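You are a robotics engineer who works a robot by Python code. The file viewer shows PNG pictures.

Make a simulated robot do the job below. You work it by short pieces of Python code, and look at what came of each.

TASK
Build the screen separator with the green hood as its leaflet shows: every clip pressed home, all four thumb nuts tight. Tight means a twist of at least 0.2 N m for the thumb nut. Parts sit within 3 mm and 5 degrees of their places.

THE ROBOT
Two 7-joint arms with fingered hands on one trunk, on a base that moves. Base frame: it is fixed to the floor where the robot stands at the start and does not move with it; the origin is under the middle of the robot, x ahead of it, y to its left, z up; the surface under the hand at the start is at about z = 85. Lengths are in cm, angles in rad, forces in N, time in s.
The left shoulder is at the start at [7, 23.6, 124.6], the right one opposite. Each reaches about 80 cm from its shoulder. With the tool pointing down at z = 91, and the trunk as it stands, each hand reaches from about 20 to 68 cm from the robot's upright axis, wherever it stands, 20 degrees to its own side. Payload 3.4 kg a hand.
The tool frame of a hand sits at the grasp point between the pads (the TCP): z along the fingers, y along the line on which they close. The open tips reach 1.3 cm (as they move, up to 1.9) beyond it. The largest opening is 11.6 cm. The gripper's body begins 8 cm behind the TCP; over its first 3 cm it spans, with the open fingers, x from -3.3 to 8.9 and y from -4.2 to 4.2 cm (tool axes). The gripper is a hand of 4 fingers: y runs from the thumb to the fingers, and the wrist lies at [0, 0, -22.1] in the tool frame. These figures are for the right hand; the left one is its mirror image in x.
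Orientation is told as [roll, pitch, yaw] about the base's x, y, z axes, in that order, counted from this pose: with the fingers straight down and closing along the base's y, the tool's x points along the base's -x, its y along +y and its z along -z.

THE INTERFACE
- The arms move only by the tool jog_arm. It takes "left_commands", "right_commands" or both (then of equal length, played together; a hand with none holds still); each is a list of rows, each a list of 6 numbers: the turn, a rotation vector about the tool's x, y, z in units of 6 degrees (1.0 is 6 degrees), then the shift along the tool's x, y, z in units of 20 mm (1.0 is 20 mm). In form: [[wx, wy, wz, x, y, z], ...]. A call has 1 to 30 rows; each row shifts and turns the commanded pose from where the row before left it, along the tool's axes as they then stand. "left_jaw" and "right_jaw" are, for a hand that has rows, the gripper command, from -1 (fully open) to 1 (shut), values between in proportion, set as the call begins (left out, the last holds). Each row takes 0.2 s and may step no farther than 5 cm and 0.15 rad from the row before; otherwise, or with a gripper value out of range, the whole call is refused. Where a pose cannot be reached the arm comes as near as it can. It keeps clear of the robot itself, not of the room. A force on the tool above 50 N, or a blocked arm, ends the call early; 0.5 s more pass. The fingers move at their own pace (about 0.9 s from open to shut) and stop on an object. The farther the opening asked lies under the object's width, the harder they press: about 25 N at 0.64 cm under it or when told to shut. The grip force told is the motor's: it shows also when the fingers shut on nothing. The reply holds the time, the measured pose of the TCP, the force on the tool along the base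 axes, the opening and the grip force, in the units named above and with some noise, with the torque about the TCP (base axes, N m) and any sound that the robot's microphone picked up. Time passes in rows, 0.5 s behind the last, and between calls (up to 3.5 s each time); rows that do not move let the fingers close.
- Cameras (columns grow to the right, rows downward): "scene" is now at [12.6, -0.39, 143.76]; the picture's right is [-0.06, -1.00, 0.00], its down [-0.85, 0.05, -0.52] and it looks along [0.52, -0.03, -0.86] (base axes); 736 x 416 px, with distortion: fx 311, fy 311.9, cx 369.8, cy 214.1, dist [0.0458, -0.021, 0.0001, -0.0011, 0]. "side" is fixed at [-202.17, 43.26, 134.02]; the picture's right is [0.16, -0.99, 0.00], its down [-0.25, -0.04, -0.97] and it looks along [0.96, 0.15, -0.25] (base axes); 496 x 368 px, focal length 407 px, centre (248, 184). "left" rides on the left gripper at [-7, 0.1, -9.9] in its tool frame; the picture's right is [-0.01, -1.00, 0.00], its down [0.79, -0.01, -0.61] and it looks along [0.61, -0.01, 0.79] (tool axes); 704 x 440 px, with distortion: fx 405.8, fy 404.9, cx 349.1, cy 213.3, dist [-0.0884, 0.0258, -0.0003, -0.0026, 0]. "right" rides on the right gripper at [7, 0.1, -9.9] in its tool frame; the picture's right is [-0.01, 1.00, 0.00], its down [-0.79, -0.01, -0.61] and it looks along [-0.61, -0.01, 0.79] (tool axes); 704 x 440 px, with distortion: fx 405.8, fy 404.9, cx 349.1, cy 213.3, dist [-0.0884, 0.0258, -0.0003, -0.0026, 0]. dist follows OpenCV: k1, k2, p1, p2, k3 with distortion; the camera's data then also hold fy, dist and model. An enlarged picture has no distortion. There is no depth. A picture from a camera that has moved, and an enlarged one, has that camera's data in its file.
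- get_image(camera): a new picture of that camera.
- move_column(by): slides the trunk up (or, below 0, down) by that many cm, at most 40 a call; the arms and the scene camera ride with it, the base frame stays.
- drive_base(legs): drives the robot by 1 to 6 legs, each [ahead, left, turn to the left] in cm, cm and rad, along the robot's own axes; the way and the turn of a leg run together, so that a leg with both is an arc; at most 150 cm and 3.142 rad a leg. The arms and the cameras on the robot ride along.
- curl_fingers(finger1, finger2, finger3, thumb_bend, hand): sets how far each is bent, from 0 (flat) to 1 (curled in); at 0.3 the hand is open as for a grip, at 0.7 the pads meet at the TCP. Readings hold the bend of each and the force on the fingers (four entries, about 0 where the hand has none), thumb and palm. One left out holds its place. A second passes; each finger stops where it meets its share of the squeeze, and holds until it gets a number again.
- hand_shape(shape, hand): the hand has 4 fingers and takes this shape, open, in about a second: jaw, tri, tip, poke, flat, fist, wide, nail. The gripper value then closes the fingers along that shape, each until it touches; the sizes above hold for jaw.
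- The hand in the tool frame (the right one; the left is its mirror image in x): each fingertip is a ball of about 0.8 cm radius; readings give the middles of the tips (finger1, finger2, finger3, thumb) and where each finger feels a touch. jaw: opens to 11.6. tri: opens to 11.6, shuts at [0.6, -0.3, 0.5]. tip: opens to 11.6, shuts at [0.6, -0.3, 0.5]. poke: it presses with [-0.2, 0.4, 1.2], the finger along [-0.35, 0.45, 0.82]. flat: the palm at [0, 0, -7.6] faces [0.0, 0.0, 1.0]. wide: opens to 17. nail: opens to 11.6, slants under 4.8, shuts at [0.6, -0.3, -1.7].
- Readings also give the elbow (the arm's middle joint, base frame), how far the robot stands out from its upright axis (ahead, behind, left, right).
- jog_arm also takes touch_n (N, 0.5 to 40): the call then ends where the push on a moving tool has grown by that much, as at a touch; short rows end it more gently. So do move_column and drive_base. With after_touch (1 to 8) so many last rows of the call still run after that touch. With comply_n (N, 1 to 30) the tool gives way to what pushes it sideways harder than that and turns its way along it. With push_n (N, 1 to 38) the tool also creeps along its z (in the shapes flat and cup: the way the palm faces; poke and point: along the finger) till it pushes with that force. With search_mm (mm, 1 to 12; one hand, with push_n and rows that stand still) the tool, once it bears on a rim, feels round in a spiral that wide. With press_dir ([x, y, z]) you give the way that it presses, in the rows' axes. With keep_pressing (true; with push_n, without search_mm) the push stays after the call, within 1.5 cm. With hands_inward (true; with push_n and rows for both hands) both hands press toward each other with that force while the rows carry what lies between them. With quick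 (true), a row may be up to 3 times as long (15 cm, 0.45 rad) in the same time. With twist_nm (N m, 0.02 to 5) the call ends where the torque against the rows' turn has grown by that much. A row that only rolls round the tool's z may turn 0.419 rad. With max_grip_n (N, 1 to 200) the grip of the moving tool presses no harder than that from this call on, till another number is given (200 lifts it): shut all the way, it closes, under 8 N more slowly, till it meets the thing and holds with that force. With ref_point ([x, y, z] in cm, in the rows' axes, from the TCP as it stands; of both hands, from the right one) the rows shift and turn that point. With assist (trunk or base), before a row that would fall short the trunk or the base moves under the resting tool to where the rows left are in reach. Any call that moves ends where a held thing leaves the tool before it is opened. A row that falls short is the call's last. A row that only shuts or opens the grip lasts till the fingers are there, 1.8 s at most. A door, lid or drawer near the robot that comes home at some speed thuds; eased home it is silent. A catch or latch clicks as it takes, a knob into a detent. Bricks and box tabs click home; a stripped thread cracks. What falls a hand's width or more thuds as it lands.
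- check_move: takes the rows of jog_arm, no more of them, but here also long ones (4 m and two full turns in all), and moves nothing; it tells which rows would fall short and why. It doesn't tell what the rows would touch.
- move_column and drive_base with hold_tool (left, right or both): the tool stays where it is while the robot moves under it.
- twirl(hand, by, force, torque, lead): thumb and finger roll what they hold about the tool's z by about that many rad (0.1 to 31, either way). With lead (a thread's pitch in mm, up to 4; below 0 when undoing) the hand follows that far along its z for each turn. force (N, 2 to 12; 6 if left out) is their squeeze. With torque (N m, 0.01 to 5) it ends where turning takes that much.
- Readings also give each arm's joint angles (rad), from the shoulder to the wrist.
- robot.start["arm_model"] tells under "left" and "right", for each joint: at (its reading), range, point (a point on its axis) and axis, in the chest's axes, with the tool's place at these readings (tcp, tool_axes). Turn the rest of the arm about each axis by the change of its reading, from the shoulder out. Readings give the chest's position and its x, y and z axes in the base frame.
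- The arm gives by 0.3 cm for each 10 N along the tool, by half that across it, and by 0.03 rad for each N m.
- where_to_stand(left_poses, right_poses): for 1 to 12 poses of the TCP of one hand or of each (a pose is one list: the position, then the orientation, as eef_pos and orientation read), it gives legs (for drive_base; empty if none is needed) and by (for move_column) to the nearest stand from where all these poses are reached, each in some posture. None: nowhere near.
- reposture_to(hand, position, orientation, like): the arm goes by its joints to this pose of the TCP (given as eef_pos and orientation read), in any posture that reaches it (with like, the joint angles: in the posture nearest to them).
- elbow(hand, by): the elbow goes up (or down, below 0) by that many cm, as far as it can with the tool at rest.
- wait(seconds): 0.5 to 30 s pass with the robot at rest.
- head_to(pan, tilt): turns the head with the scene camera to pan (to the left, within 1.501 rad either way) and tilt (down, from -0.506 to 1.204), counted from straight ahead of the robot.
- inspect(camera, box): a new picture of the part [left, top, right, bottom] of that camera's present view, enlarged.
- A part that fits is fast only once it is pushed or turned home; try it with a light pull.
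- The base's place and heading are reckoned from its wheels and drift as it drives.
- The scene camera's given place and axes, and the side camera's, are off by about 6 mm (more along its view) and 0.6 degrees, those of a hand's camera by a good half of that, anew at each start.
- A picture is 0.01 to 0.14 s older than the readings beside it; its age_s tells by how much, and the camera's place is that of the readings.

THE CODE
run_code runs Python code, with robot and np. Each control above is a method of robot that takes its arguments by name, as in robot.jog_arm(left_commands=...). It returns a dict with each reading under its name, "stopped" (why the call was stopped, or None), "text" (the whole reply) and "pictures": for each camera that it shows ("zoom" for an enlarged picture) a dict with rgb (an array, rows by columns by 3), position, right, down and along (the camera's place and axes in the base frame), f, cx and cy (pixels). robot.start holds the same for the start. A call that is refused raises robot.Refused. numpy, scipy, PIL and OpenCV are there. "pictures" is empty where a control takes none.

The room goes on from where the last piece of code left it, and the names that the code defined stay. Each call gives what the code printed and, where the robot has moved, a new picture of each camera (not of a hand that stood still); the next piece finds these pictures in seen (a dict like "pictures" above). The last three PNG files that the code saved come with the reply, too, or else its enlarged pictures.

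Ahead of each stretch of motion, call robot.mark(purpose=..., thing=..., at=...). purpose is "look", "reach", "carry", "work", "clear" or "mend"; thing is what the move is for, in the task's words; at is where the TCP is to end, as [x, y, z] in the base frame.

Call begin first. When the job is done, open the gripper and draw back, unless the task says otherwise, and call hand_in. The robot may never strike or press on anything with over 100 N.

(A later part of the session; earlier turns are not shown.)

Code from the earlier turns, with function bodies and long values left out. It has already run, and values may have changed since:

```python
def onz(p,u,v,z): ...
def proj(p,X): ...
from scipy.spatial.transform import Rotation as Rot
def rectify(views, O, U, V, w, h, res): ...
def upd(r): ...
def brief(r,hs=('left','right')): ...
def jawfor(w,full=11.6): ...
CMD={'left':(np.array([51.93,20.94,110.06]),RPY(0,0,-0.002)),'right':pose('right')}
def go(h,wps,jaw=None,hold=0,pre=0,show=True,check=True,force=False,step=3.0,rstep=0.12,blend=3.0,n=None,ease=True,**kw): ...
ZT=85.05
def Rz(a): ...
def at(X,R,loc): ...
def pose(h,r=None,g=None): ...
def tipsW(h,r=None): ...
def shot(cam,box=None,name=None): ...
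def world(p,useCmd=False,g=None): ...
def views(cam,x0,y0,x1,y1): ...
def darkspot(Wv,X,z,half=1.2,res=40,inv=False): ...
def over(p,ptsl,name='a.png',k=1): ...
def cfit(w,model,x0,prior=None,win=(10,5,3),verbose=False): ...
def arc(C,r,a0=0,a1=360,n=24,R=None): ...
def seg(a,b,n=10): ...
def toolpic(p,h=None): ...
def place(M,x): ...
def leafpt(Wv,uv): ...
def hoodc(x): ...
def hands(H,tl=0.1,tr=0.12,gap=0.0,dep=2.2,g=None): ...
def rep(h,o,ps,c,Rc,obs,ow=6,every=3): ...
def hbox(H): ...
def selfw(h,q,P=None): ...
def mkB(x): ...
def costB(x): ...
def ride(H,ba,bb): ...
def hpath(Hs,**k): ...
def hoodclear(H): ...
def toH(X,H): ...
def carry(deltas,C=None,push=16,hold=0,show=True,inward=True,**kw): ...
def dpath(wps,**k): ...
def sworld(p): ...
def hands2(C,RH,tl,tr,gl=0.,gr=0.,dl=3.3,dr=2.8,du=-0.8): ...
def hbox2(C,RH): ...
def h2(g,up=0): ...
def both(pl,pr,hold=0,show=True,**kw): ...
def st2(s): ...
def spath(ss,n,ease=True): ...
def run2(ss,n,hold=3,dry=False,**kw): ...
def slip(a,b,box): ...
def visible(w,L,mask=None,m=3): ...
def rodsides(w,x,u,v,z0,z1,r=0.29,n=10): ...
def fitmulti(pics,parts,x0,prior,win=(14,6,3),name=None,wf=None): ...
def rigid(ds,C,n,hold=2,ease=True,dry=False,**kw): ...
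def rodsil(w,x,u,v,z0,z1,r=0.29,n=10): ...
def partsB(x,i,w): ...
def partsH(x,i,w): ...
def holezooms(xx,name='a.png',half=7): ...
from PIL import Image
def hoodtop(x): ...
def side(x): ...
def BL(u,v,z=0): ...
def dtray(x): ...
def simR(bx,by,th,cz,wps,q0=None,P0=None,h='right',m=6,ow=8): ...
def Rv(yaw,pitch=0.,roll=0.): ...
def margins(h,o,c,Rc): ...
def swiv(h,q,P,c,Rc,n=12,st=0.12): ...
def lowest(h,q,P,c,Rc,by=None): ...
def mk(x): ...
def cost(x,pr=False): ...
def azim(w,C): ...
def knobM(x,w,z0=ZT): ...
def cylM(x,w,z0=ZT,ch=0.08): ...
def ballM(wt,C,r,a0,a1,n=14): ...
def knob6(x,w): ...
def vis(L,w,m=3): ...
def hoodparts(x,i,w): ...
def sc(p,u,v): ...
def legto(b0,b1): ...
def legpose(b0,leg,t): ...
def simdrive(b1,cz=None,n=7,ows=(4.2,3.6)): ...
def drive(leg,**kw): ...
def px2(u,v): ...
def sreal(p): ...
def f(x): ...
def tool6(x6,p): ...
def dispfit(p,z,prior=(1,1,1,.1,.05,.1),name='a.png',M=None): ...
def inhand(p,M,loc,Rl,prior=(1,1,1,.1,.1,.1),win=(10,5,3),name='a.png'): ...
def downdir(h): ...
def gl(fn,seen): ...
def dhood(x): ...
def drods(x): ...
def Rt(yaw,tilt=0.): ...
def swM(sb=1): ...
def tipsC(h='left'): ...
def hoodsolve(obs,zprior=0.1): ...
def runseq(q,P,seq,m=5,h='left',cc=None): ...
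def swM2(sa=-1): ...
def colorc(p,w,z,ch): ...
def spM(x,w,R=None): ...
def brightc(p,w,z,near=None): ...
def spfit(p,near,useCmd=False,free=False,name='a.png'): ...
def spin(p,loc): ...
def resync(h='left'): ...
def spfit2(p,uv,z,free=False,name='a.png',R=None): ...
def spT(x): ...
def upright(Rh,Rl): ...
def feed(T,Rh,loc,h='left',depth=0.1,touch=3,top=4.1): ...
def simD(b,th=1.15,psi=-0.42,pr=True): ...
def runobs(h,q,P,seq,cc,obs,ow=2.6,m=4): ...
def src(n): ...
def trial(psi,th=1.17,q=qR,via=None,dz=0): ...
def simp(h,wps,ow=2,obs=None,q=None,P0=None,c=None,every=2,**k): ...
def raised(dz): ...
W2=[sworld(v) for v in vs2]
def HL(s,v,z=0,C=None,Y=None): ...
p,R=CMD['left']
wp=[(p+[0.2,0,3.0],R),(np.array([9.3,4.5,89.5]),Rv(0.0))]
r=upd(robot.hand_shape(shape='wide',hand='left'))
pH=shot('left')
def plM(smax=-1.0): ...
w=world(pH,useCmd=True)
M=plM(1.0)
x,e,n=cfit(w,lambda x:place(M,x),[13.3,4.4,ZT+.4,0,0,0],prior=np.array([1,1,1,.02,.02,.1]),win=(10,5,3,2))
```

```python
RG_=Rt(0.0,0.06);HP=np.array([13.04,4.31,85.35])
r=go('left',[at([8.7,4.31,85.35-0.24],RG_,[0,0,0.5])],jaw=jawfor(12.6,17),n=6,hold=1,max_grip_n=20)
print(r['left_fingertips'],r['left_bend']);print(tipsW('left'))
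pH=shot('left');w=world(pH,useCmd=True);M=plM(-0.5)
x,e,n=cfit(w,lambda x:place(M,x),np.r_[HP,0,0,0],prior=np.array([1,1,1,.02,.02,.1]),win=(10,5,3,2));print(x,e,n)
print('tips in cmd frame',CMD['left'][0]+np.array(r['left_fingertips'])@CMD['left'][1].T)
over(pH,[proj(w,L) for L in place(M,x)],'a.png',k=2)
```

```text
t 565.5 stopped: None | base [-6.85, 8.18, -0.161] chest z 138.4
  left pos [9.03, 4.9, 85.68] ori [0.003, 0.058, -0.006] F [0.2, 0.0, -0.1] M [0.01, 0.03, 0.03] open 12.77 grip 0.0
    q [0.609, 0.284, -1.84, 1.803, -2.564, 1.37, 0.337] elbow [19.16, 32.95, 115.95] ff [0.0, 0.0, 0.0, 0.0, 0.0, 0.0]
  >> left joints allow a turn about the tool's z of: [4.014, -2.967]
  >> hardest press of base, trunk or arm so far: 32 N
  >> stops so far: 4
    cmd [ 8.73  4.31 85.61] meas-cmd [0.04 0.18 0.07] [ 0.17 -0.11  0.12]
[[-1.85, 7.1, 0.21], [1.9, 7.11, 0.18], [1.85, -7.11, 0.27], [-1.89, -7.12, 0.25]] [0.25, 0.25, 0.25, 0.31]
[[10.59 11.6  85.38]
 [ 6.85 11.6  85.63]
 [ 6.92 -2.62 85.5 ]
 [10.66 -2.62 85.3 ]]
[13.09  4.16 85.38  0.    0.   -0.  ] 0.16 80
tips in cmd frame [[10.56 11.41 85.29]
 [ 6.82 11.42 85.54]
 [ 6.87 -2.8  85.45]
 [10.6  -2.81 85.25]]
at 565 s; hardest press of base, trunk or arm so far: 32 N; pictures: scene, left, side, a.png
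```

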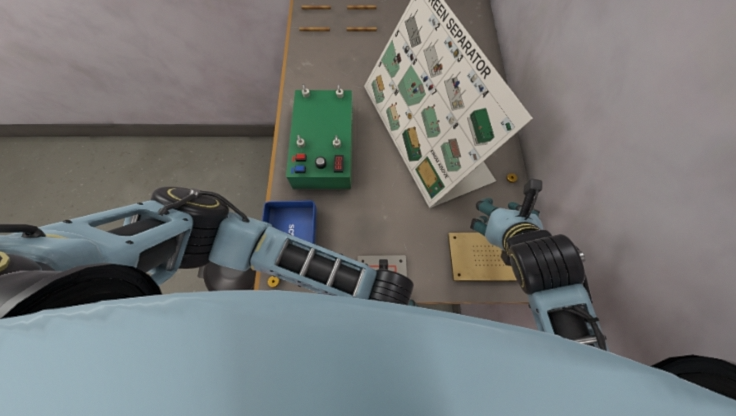

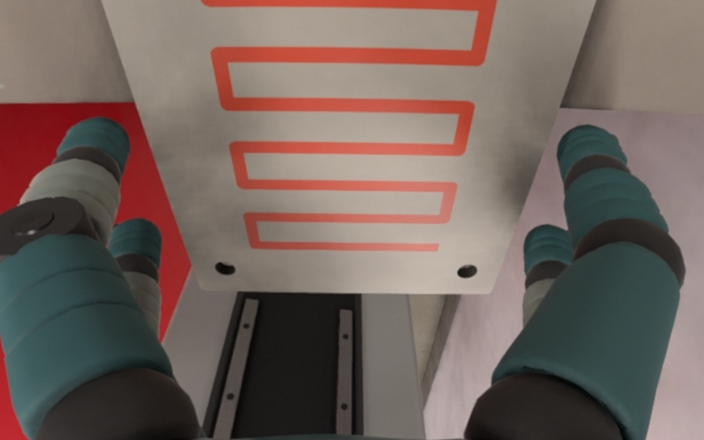

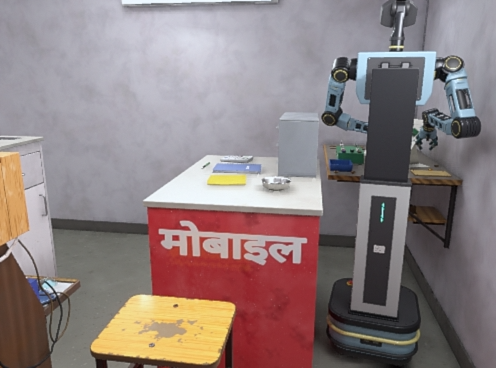

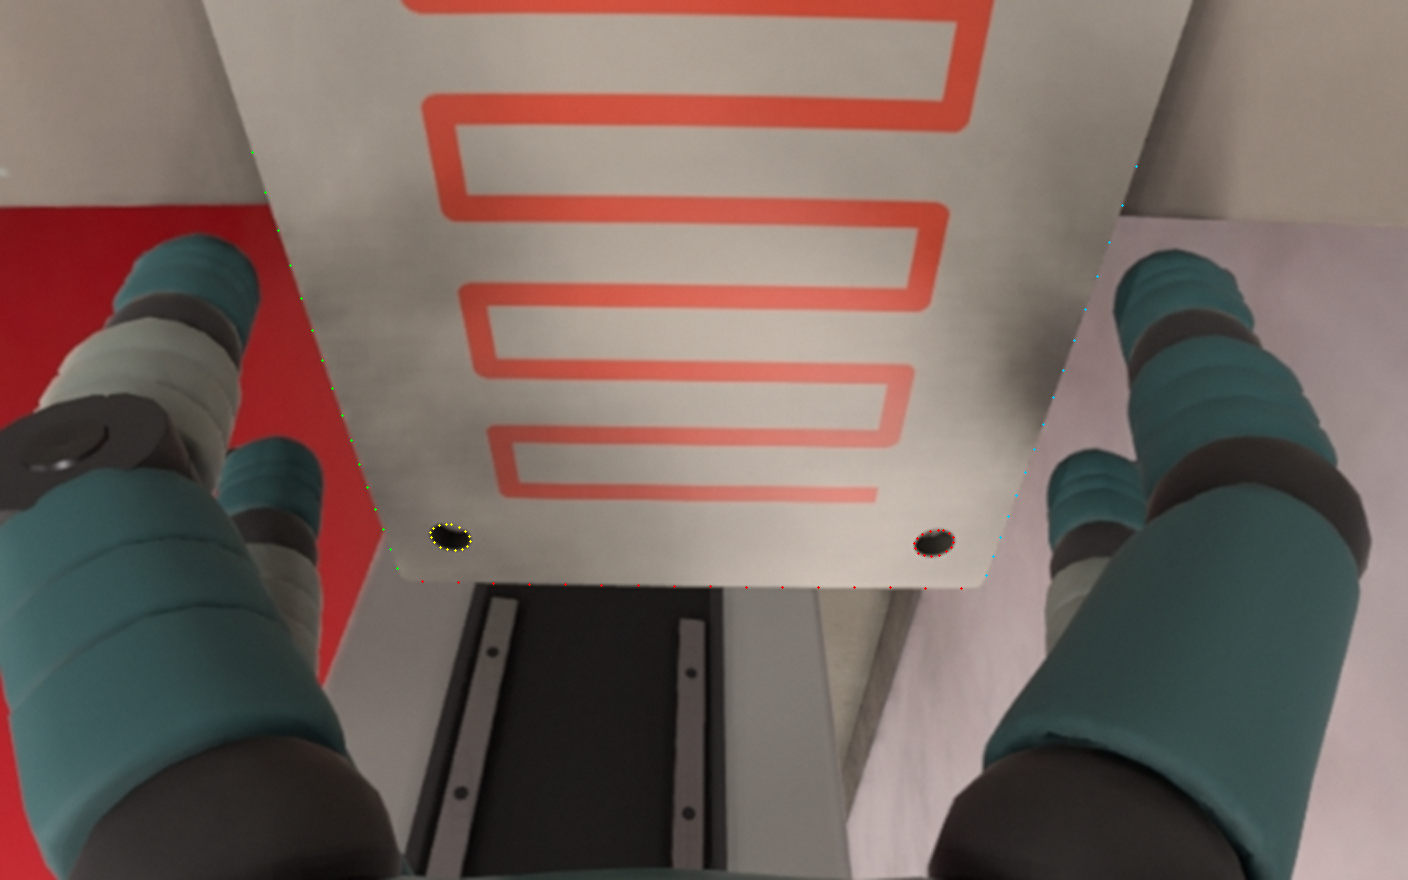

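```python
print(proj(toolpic(pH),np.array(r['left_fingertips'])))
p,R=CMD['left']
r=go('left',[(p+[0,-0.13,0],R)],n=1,hold=5,jaw=1.0,max_grip_n=20)
print(r['left_fingertips'],r['left_bend'])
pH=shot('left');w=world(pH,useCmd=True);M=plM(-3.2)
x,e,n=cfit(w,lambda x:place(M,x),np.r_[HP,0,0,0],prior=np.array([1,1,1,.1,.1,.1]),win=(10,5,3,2));print(x,e,n)
print('tips in cmd frame',CMD['left'][0]+np.array(r['left_fingertips'])@CMD['left'][1].T)
```

```text
[[ 95.39 143.81]
 [134.11 242.47]
 [549.19 244.02]
 [588.24 147.5 ]]
t 566.7 stopped: None | base [-6.85, 8.19, -0.161] chest z 138.4
  left pos [8.98, 4.73, 85.66] ori [0.003, 0.058, -0.006] F [1.3, 0.4, 1.9] M [0.06, -0.03, -0.02] open 10.86 grip 20.2
    q [0.609, 0.281, -1.836, 1.799, -2.56, 1.37, 0.333] elbow [18.77, 32.96, 115.9] ff [16.7, 17.3, 15.7, 0.0, 18.1, 0.0]
  >> left_mean force: [-0.09, 0.12, 0.38]
  >> left_touch: [[-1.88, 5.54, 0.04], [1.83, 5.52, 0.29], [1.93, -5.58, 0.3], [-1.98, -5.59, 0.0]]
  >> right_mean force: [-0.02, -0.08, 0.19]
  >> left joints allow a turn about the tool's z of: [4.014, -2.967]
  >> hardest press of base, trunk or arm so far: 32 N
  >> stops so far: 4
    cmd [ 8.73  4.18 85.61] meas-cmd [-0.01  0.14  0.05] [ 0.17 -0.11  0.12]
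[[-1.91, 6.22, 0.43], [1.91, 6.14, 0.5], [1.86, -6.23, 0.46], [-1.95, -6.15, 0.55]] [0.33, 0.34, 0.33, 0.33]
[13.06  4.19 85.37 -0.   -0.    0.01] 0.21 80
tips in cmd frame [[10.61 10.4  85.07]
 [ 6.79 10.32 85.22]
 [ 6.85 -2.05 85.26]
 [10.64 -1.97 84.94]]
at 567 s; hardest press of base, trunk or arm so far: 32 N; pictures: scene, left, side
```

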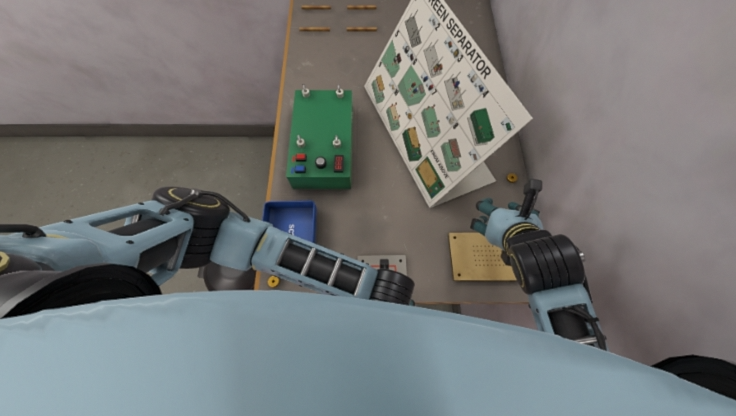

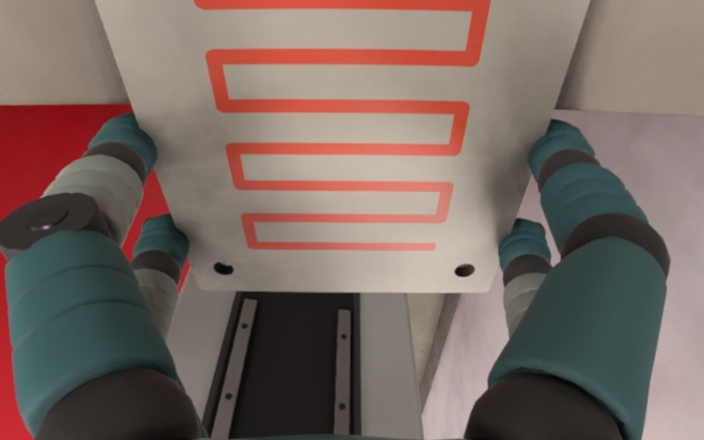

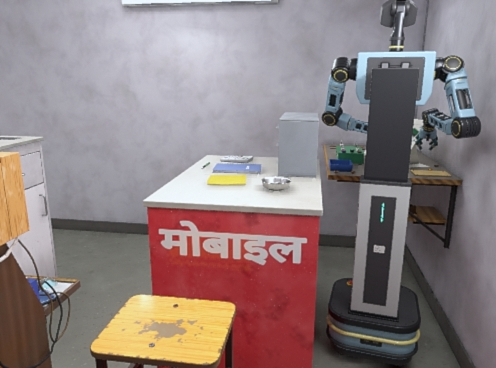

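```python
robot.mark(purpose='carry',thing='heater plate',at=[51.7,19.3,94.0])
p,R=CMD['left']
r=go('left',[(p+[0,0,2.5],R)],n=5,hold=3)
pH=shot('left');w=world(pH,useCmd=True);M=plM(-3.2)+[seg([-1.5,5.6,0],[-0.5,5.6,0],4),seg([-1.5,-5.6,0],[-0.5,-5.6,0],4)]
M=[M[0],seg([-8.6,5.6,0],[-7.4,5.6,0],5),seg([-8.6,-5.6,0],[-7.4,-5.6,0],5),seg([-5.2,5.6,0],[-3.8,5.6,0],5),seg([-5.2,-5.6,0],[-3.8,-5.6,0],5),seg([-1.2,5.6,0],[0.8,5.6,0],8),seg([-1.2,-5.6,0],[0.8,-5.6,0],8),M[3],M[4]]
x,e,n=cfit(w,lambda x:place(M,x),np.r_[13.06,4.19,87.87,0,0,0],prior=np.array([1,1,1,.1,.1,.1]),win=(10,5,3,2));print(np.round(x,3).tolist(),e,n)
over(pH,[proj(w,L) for L in place(M,x)],'a.png',k=2)
```

```text
t 568.4 stopped: None | base [-6.85, 8.18, -0.161] chest z 138.4
  left pos [9.02, 4.69, 87.94] ori [0.0, 0.061, -0.008] F [0.9, -0.3, -2.2] M [-0.01, 0.08, 0.01] open 10.85 grip 19.5
    q [0.632, 0.291, -1.819, 1.88, -2.538, 1.433, 0.354] elbow [19.47, 33.19, 116.32] ff [18.9, 19.0, 18.1, 0.1, 19.9, 0.0]
  >> left_mean force: [0.27, -0.15, -1.97]
  >> left_touch: [[-1.9, 5.62, 0.09], [1.96, 5.57, 0.28], [1.85, -5.71, 0.33], [-1.89, -5.68, 0.14]]
  >> right_mean force: [-0.28, 0.18, -0.21]
  >> left joints allow a turn about the tool's z of: [4.014, -2.967]
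  >> hardest press of base, trunk or arm so far: 32 N
  >> stops so far: 4
    cmd [ 8.73  4.18 88.11] meas-cmd [ 0.03  0.1  -0.17] [-0.    0.06  0.02]
[13.063, 4.185, 87.719, 0.001, 0.018, 0.004] 0.19 84
at 568 s; hardest press of base, trunk or arm so far: 32 N; pictures: scene, left, side, a.png
```

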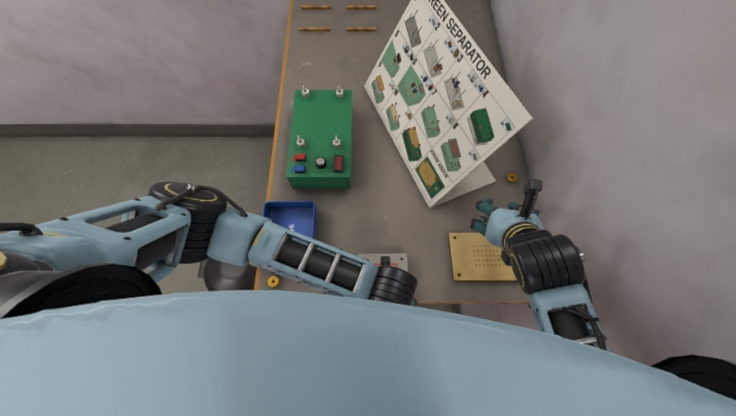

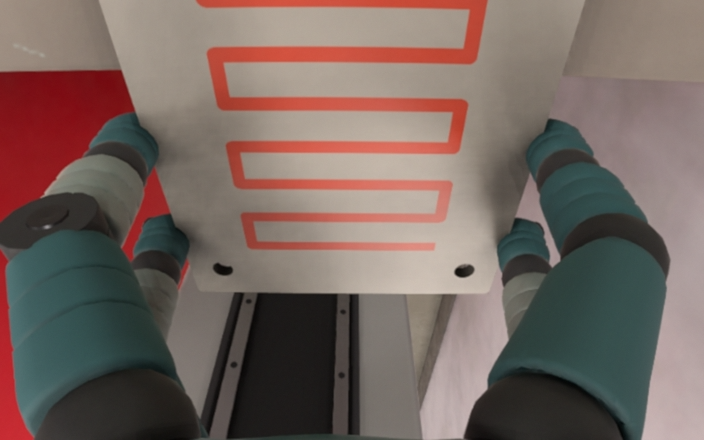

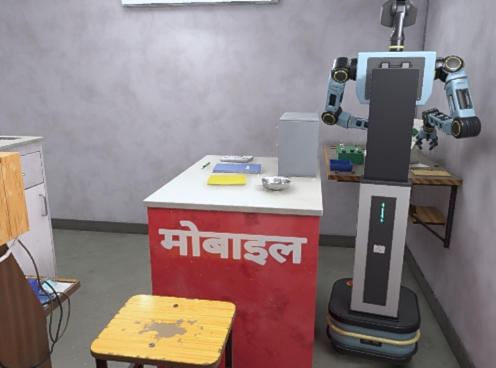

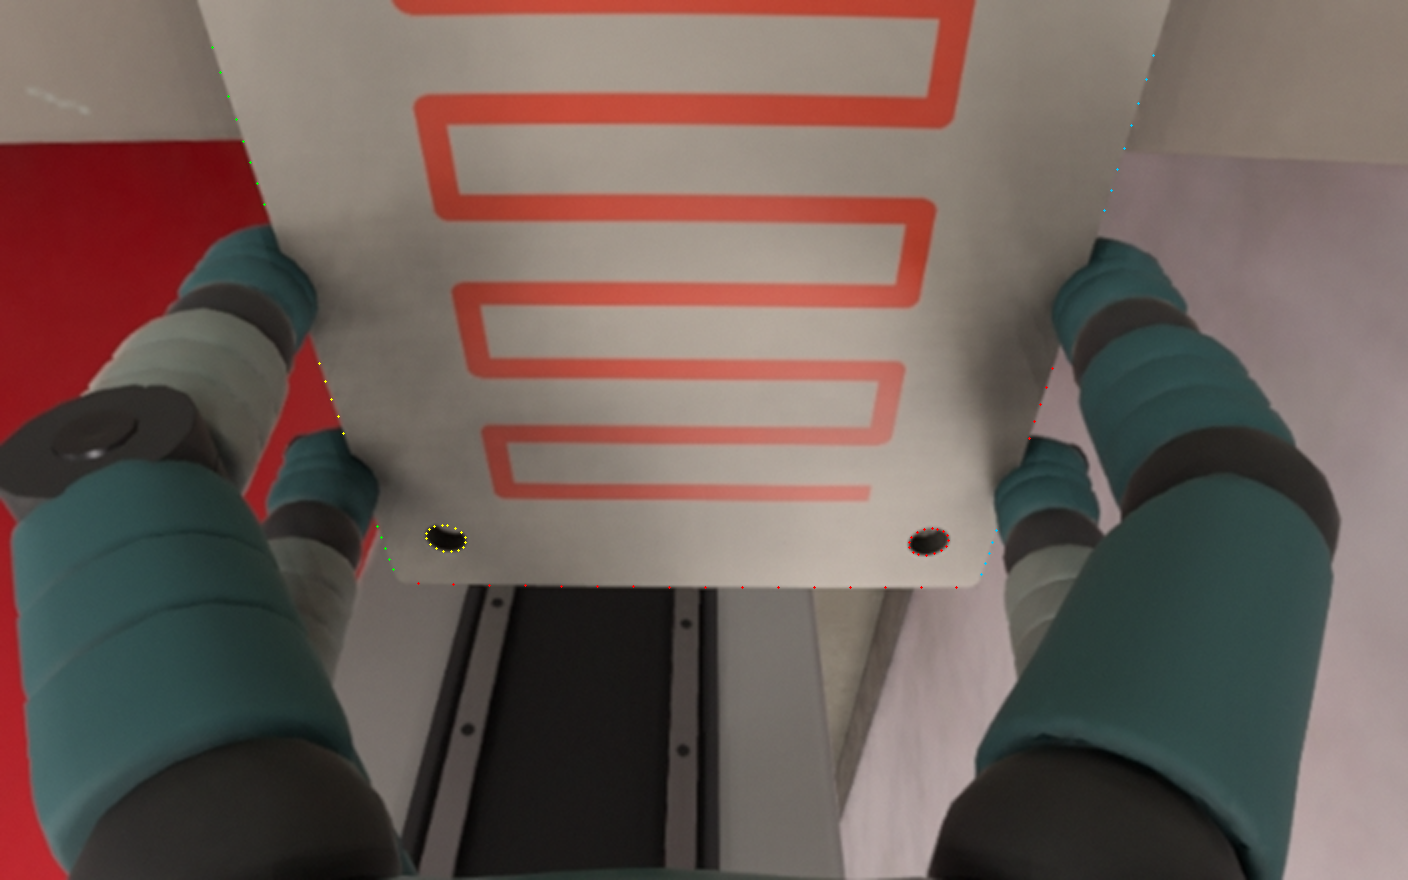

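```python
LOCH,RLH=tool6(x,pH);print(LOCH,Rot.from_matrix(RLH).as_euler('xyz'))
PM=M
def plate_pose(C,yaw,pitch=0.,roll=0.,loc=None,Rl=None):
    loc=LOCH if loc is None else loc;Rl=RLH if Rl is None else Rl
    Rw=Rot.from_euler('xyz',[roll,pitch,yaw]).as_matrix();Rh=Rw@Rl.T
    return at(C,Rh,loc)
CT=np.array([56.1,19.2,97.3])
wp=[plate_pose([25,7,96.0],0,-0.01),plate_pose([42,14,99.0],-0.005,-0.01),plate_pose([53.5,18.6,98.4],-0.012,-0.01),plate_pose(CT,-0.012,-0.01)]
simp('left',wp,ow=11.2,step=2.6,every=3)
r=go('left',wp,step=2.4,hold=2)
pH=shot('left');w=world(pH,useCmd=True);P_,R_=CMD['left']
x,e,n=inhand(pH,PM,LOCH,RLH,win=(8,4,2),name=None);print(np.round(x,3).tolist(),e,n)
ps=shot('scene',[265,70,385,170],'a.png')
```

```text
[-4.35  0.    0.13] [-3.14  0.04  3.14]
0 [ 9.8  4.4 88.9] [ 0.66  0.32 -1.8   1.9  -2.51  1.44  0.33] el [ 20.  33. 117.] [ 6.7  5.4 28. ] lim 0.35 bench:1.8tip table:2.5tip
3 [15.9  5.9 93. ] [ 0.78  0.42 -1.7   1.99 -2.37  1.48  0.23] el [ 22.  36. 120.] [ 7.8  7.4 31.3] lim 0.49 
6 [22.1  7.6 96.4] [ 0.88  0.52 -1.6   2.01 -2.23  1.5   0.1 ] el [ 24.  38. 122.] [10.6  9.1 33.9] lim 0.5 
9 [28.8 10.4 97.7] [ 0.96  0.61 -1.52  1.92 -2.11  1.46 -0.1 ] el [ 24.  40. 125.] [14.4 10.5 35.5] lim 0.55 
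12 [35.6 13.2 98.9] [ 1.02  0.66 -1.46  1.76 -2.01  1.44 -0.31] el [ 25.  41. 127.] [18.2 11.1 36.5] lim 0.57 
15 [42.4 16.  99. ] [ 1.07  0.63 -1.43  1.51 -1.93  1.41 -0.55] el [ 26.  40. 128.] [20.3 11.  36.8] lim 0.6 rods:4.0tip
18 [49.3 18.6 98.4] [ 1.12  0.52 -1.4   1.14 -1.88  1.38 -0.81] el [ 27.  37. 128.] [22.1 10.1 36.6] lim 0.63 rods:1.6tip
20 [51.8 19.3 97.6] [ 1.13  0.44 -1.4   0.94 -1.86  1.35 -0.93] el [ 28.  35. 128.] [22.5  9.3 36.3] lim 0.66 hood:4.2tip rods:1.7tip
t 574.1 stopped: None | base [-6.85, 8.18, -0.161] chest z 138.29
  left pos [52.08, 19.38, 97.47] ori [-0.003, 0.028, -0.028] F [0.2, -0.3, -2.0] M [-0.01, 0.09, 0.03] open 10.87 grip 20.3
    q [1.126, 0.463, -1.391, 0.997, -1.873, 1.356, -0.904] elbow [28.2, 36.12, 127.86] ff [18.6, 18.8, 17.3, 0.0, 20.2, 0.0]
  >> left_mean force: [0.37, 0.06, -2.4]
  >> left_touch: [[-1.89, 5.56, 0.16], [1.89, 5.58, 0.31], [1.9, -5.57, 0.29], [-1.89, -5.6, 0.21]]
  >> right_mean force: [0.09, 0.05, -0.26]
  >> left joints allow a turn about the tool's z of: [2.094, -4.014]
  >> hardest press of base, trunk or arm so far: 32 N
  >> stops so far: 4
    cmd [51.76 19.26 97.57] meas-cmd [-0.06  0.06 -0.1 ] [-0.13 -0.21 -0.21]
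[56.144, 19.332, 97.451, -0.008, -0.026, 0.003] 0.34 83
at 574 s; hardest press of base, trunk or arm so far: 32 N; pictures: scene, left, side, a.png
```

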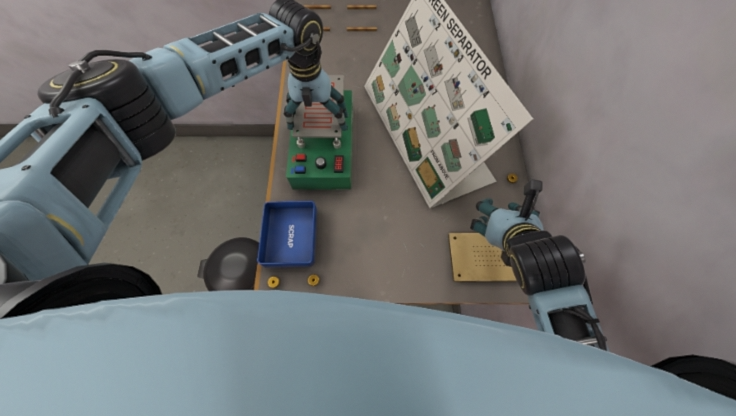

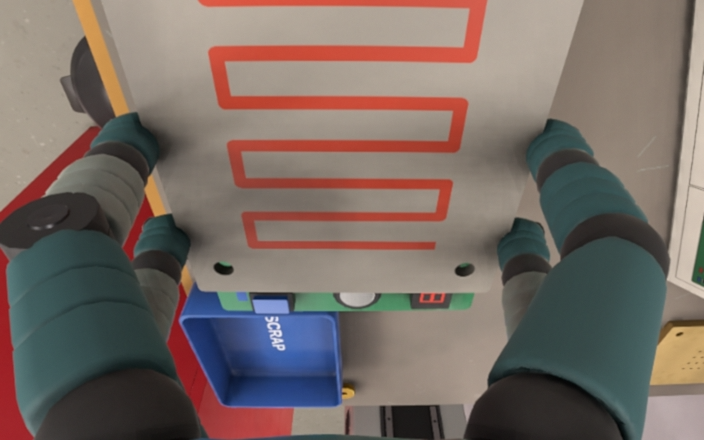

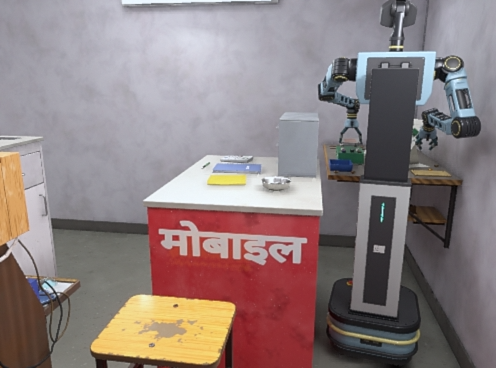

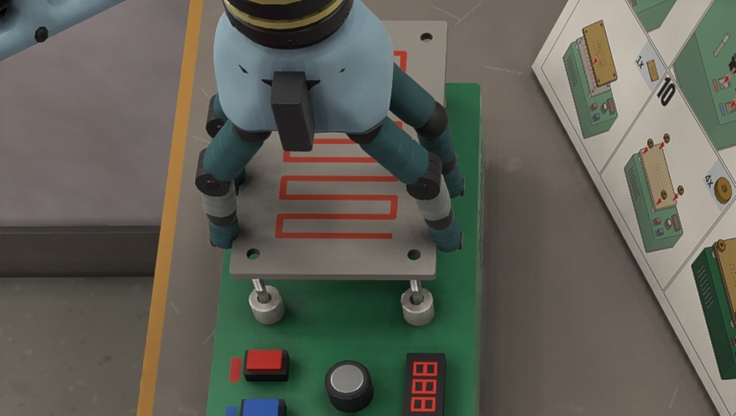

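```python
z1=shot('scene',[280,112,360,162],'a.png');z2=shot('scene',[305,66,375,116],'b.png');z3=shot('left',[195,255,505,325],'c.png')
```

```text
at 574 s; hardest press of base, trunk or arm so far: 32 N; pictures: a.png, b.png, c.png
```

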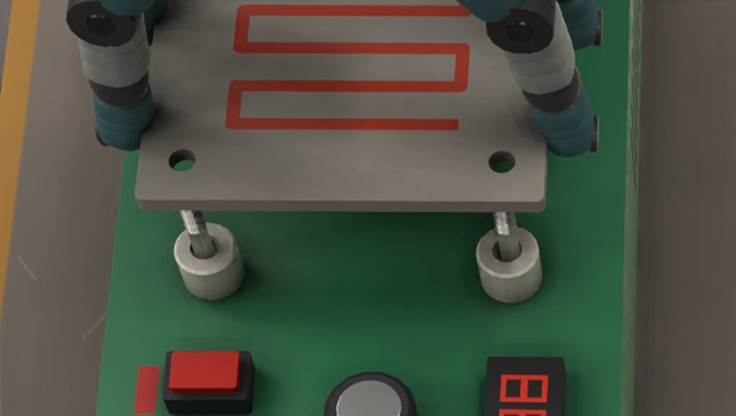

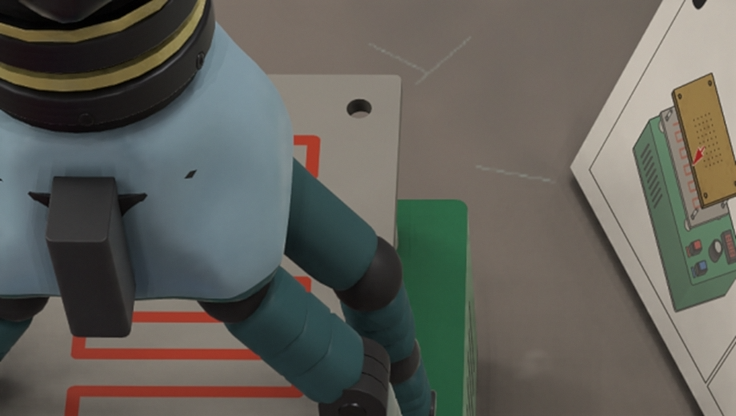

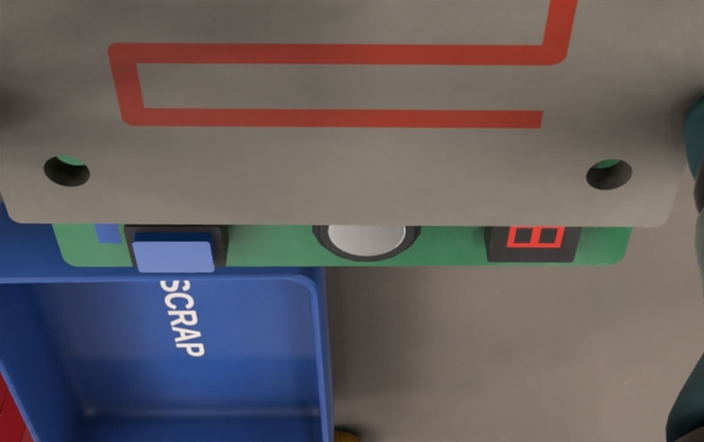

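```python
w1,w2=sworld(z1),sworld(z2);ZH=92.02
def bl(X,B,Y): return Rz(-Y)@(X-B)
NLr,NRr=onz(w1,203,247,ZH+1.32),onz(w1,508,248,ZH+1.32)
print('rods at spacer',NLr,NRr,np.linalg.norm(NLr-NRr))
print('spacer centres',onz(w1,205,249,ZH+1.32),onz(w1,508.5,250,ZH+1.32))
print('hood right edge',onz(w1,623,400,ZH),onz(w1,626,20,ZH),onz(w2,467.5,220,ZH),onz(w2,467,400,ZH),'left',onz(w1,99,400,ZH),onz(w1,121,170,ZH),'far',onz(w2,430,199.5,ZH))
for h_ in(4.8,5.0,5.2):
    a,b,c=onz(w1,182,160.5,ZH+h_),onz(w1,502,162,ZH+h_),onz(w2,359,108,ZH+h_+0.35);print(h_,a,b,c,np.linalg.norm(a-b).round(3),np.linalg.norm(c-b).round(3))
w3=world(z3,useCmd=True)
for zh in(92.0,92.2,92.4):
    print(zh,'near edge',onz(w3,90,266.5,zh),onz(w3,300,266,zh),onz(w3,600,264.5,zh),'left',onz(w3,57,240,zh),'right',onz(w3,630,238,zh))
print('holes cmd',place([np.array([[-7.7,4.4,0],[-7.7,-4.4,0],[7.7,4.4,0],[7.7,-4.4,0]])],x)[0])
print(onz(w3,66.5,171,97.27),onz(w3,609,174.5,97.27))
```

```text
rods at spacer [48.41 23.84 93.34] [48.33 15.03 93.34] 8.813955866066507
spacer centres [48.34 23.78 93.34] [48.26 15.01 93.34]
hood right edge [44.03 11.7  92.02] [57.59 11.86 92.02] [64.65 11.75 92.02] [57.63 11.64 92.02] left [44.11 26.76 92.02] [52.1  26.86 92.02] far [65.49 12.94 92.02]
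4.8 [48.81 23.74 96.82] [48.71 14.87 96.82] [64.04 14.66 97.17] 8.871 15.332
5.0 [48.66 23.68 97.02] [48.56 14.84 97.02] [63.84 14.64 97.37] 8.841 15.28
5.2 [48.51 23.63 97.22] [48.41 14.82 97.22] [63.63 14.61 97.57] 8.811 15.227
92.0 near edge [39.13 26.22 92.  ] [39.15 20.5  92.  ] [39.22 12.38 92.  ] left [40.25 26.89 92.  ] right [40.33 11.78 92.  ]
92.2 near edge [39.39 26.13 92.2 ] [39.42 20.48 92.2 ] [39.48 12.47 92.2 ] left [40.5  26.78 92.2 ] right [40.58 11.88 92.2 ]
92.4 near edge [39.66 26.03 92.4 ] [39.68 20.46 92.4 ] [39.74 12.55 92.4 ] left [40.75 26.68 92.4 ] right [40.83 11.97 92.4 ]
holes cmd [[48.44 23.71 97.21]
 [48.46 14.91 97.28]
 [63.83 23.75 97.62]
 [63.85 14.95 97.69]]
[48.52 23.63 97.27] [48.43 14.89 97.27]
at 574 s; hardest press of base, trunk or arm so far: 32 N; pictures: none, as the robot has not moved
```

```python
vsN=views('scene',275,60,375,195);WN=[sworld(v) for v in vsN]
def recH(Wv,z,res=30): return rectify(Wv,[68,29,z],[0,-1,0],[-1,0,0],20,31,res)
A=recH(W2,92.02);Bn=recH(WN,92.02);At=recH(W2,95.74);Bt=recH(WN,97.3)
Image.fromarray(np.hstack([A,Bn])).save('a.png');Image.fromarray(np.hstack([At,Bt])).save('b.png')
def edgefit(Wv,z=92.02):
    out=[]
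    for nm,a,b in(('R near',[41,11.75],[47,11.75]),('R far',[59,11.75],[64.5,11.75]),('L near',[41,26.8],[47,26.8]),('near',[39.5,13],[39.5,25.5]),('far',[65.5,12.4],[65.5,13.4])):
        L=seg(a+[z],b+[z],14);nrm=np.array([1.,0,0]) if a[0]==b[0] else np.array([0,1.,0]);s=np.arange(-.6,.6,.02)
        O=L[0]+nrm*s[0];im=rectify(Wv,O,nrm,(L[-1]-L[0])/np.linalg.norm(L[-1]-L[0]),1.2,np.linalg.norm(L[-1]-L[0]),50).astype(float).mean(0)
        g=np.linalg.norm(np.gradient(im,axis=0),axis=1);i=g.argmax();ww=np.maximum(g-0.6*g[i],0)*(np.abs(np.arange(len(g))-i)<6)
        out.append((nm,round(float(O@nrm+((ww*np.arange(len(g))).sum()/ww.sum()+.5)/50),2)))
    return out
print(edgefit(W2));print(edgefit(WN))
```

```text
[('R near', 11.56), ('R far', 11.84), ('L near', 26.88), ('near', 39.49), ('far', 65.55)]
[('R near', 11.43), ('R far', 11.78), ('L near', 26.84), ('near', 39.42), ('far', 65.52)]
at 574 s; hardest press of base, trunk or arm so far: 32 N; pictures: a.png, b.png
```

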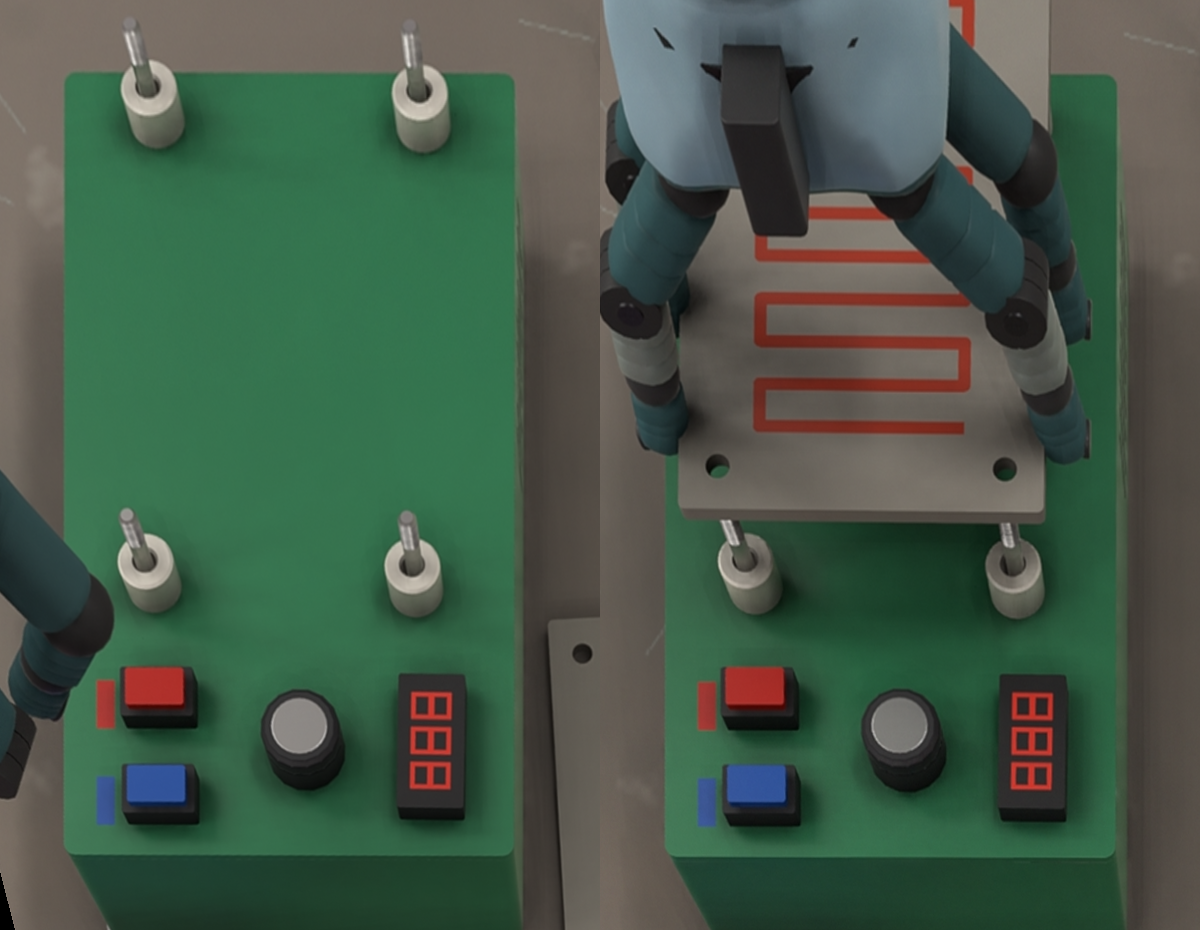

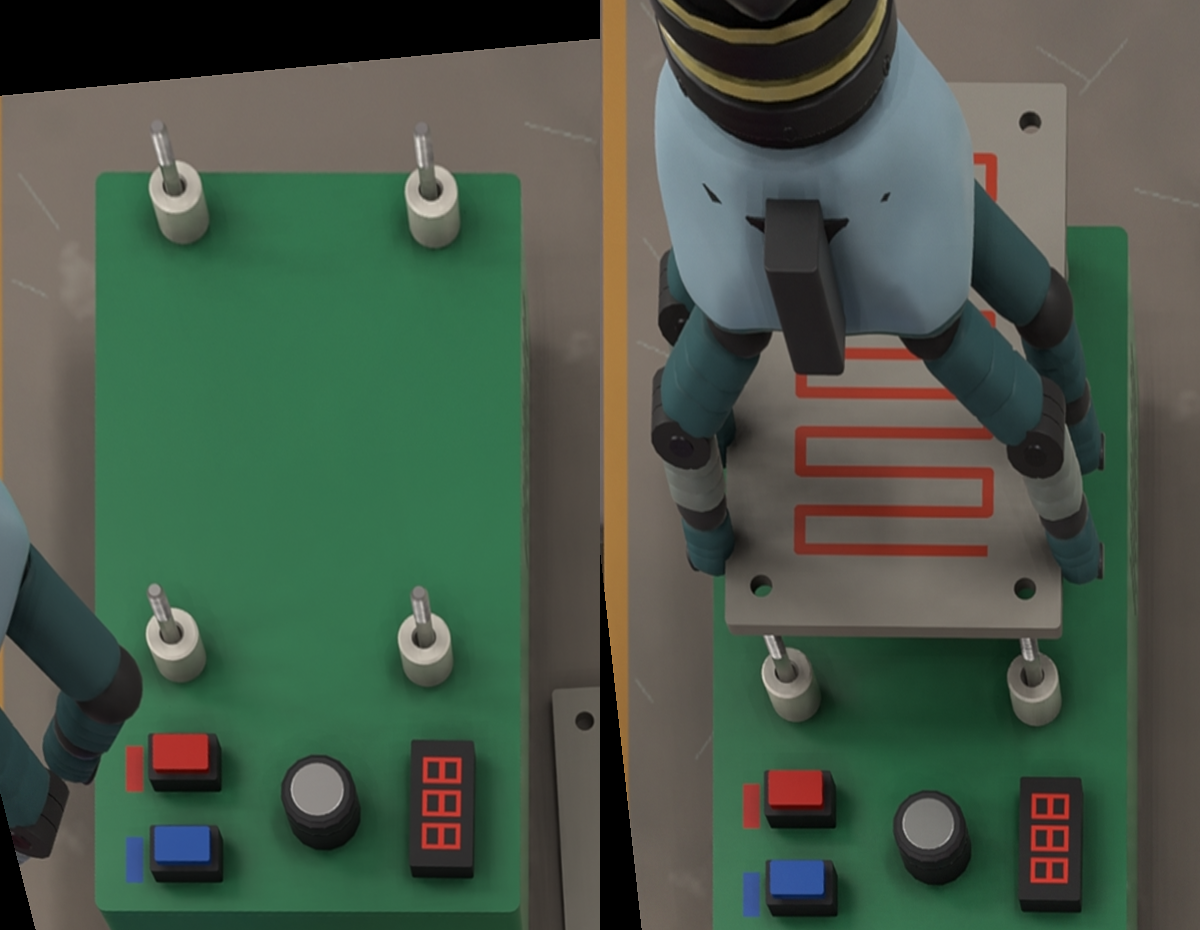

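```python
def nudge(h,d,rv,piv):
    p,R=CMD[h];Q=Rot.from_rotvec(rv).as_matrix();piv=np.array(piv,float)
    return (piv+Q@(p-piv)+np.array(d,float),Q@R)
r=go('left',[nudge('left',[-0.33,0.11,-0.7],[0,0.004,0.007],[48.47,19.26,97.2])],n=3,hold=2)
vsN=views('scene',275,60,375,195);WN=[sworld(v) for v in vsN]
Bt=recH(WN,96.42,40);Image.fromarray(Bt[:1000]).save('a.png')
for nm,X in(('NL',[48.28,23.78]),('NR',[48.18,14.97]),('FR',[63.7,14.91])): print(nm,X,darkspot(WN,X,96.42,half=0.7,res=50))
z3=shot('left',[195,255,505,325],'c.png')
```

```text
t 575.4 stopped: None | base [-6.85, 8.18, -0.161] chest z 138.29
  left pos [51.92, 19.35, 96.88] ori [-0.003, 0.036, -0.021] F [-0.2, -0.1, -1.8] M [0.0, 0.1, -0.02] open 10.87 grip 20.1
    q [1.117, 0.456, -1.393, 0.986, -1.874, 1.347, -0.901] elbow [28.23, 35.91, 127.15] ff [18.7, 18.5, 17.1, 0.1, 20.2, 0.1]
  >> left_mean force: [-0.15, 0.05, -1.95]
  >> left_touch: [[-1.91, 5.54, 0.19], [1.87, 5.59, 0.29], [1.87, -5.7, 0.3], [-1.91, -5.56, 0.2]]
  >> right_mean force: [-0.04, 0.44, -0.17]
  >> left joints allow a turn about the tool's z of: [2.094, -4.014]
  >> hardest press of base, trunk or arm so far: 32 N
  >> stops so far: 4
    cmd [51.43 19.4  96.85] meas-cmd [ 0.11 -0.1   0.03] [-0.12  0.02 -0.21]
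NL [48.28, 23.78] (array([48.59, 23.72, 96.42]), np.float64(0.587190998495619))
NR [48.18, 14.97] (array([48.48, 14.83, 96.42]), np.float64(0.7277826946347568))
FR [63.7, 14.91] (array([64.09, 14.79, 96.42]), np.float64(0.6399014280237452))
at 575 s; hardest press of base, trunk or arm so far: 32 N; pictures: scene, left, side, a.png, c.png
```

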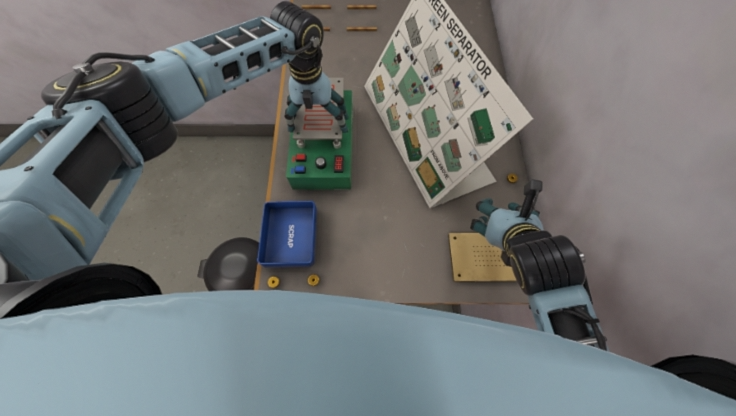

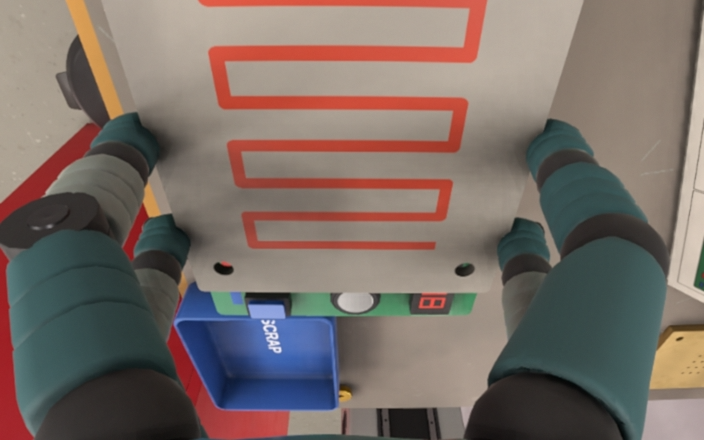

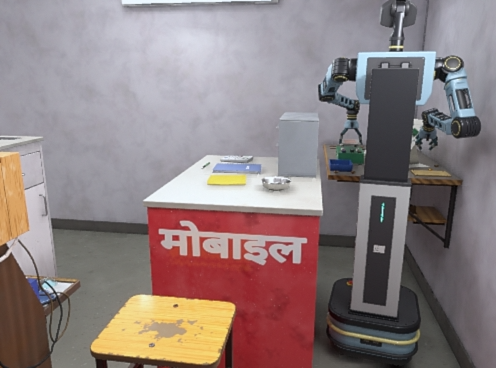

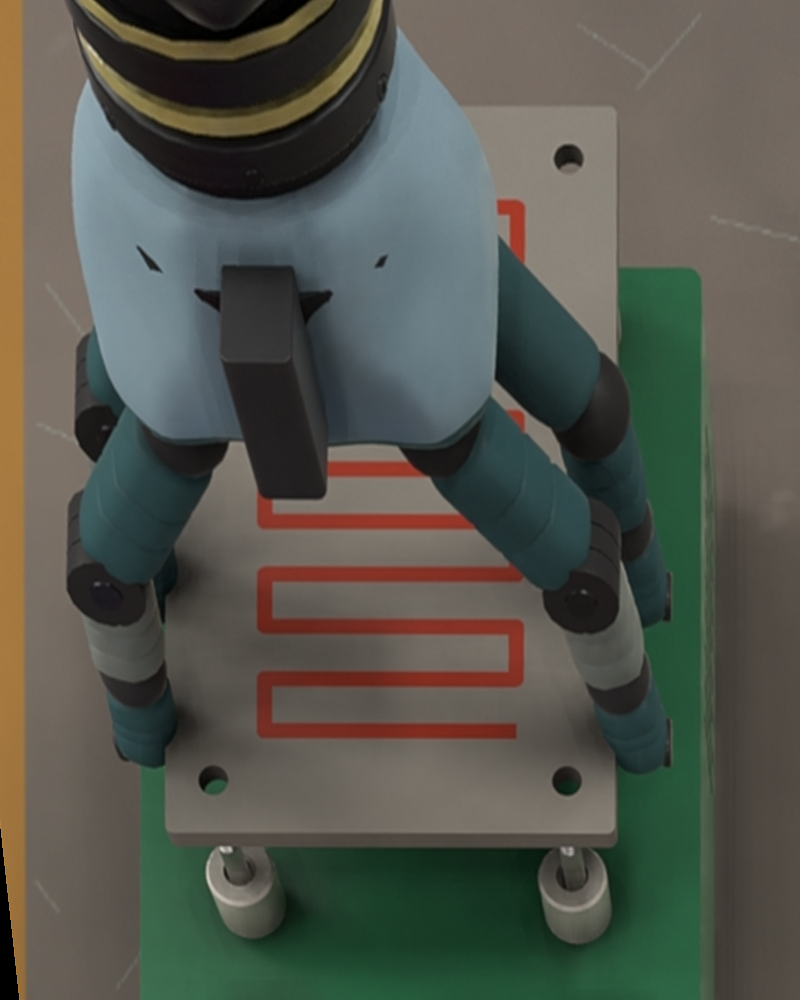

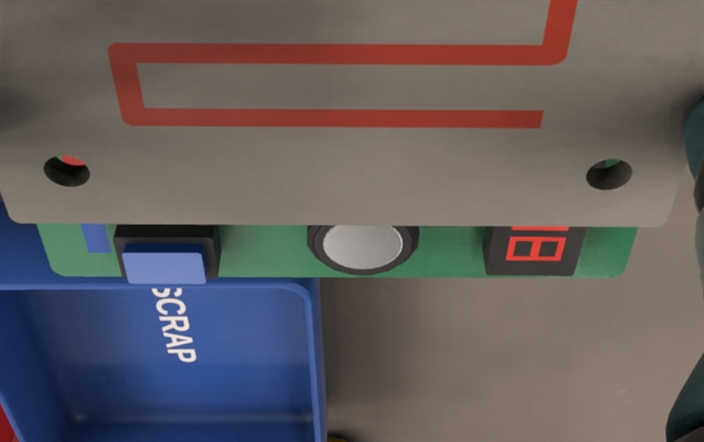

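```python
p,R=CMD['left']
r=go('left',[(p+[-0.18,0.14,-0.12],R),(p+[-0.18,0.14,-1.15],R)],n=9,ease=False,blend=0.01,hold=1,touch_n=1.8)
vsN=views('scene',275,60,375,195);WN=[sworld(v) for v in vsN]
zt=96.52+(pose('left')[0][2]-96.88);print(zt)
Bt=recH(WN,zt,40);Image.fromarray(Bt[:1000]).save('a.png')
z3=shot('left',[195,235,505,335],'c.png')
```

```text
t 577.9 stopped: None | base [-6.85, 8.18, -0.161] chest z 138.29
  left pos [51.77, 19.66, 95.74] ori [-0.004, 0.033, -0.019] F [-0.7, -0.8, -2.4] M [-0.02, 0.12, -0.01] open 10.87 grip 20.1
    q [1.101, 0.452, -1.398, 0.967, -1.878, 1.325, -0.911] elbow [28.09, 35.82, 127.23] ff [18.6, 18.6, 17.1, 0.0, 20.5, 0.0]
  >> left_touch: [[-1.86, 5.59, 0.21], [1.86, 5.66, 0.3], [1.84, -5.6, 0.33], [-1.95, -5.56, 0.16]]
  >> left joints allow a turn about the tool's z of: [2.094, -4.014]
  >> hardest press of base, trunk or arm so far: 32 N
  >> stops so far: 4
    cmd [51.25 19.54 95.7 ] meas-cmd [0.13 0.07 0.04] [-0.18 -0.16 -0.1 ]
95.38
at 578 s; hardest press of base, trunk or arm so far: 32 N; pictures: scene, left, side, a.png, c.png
```

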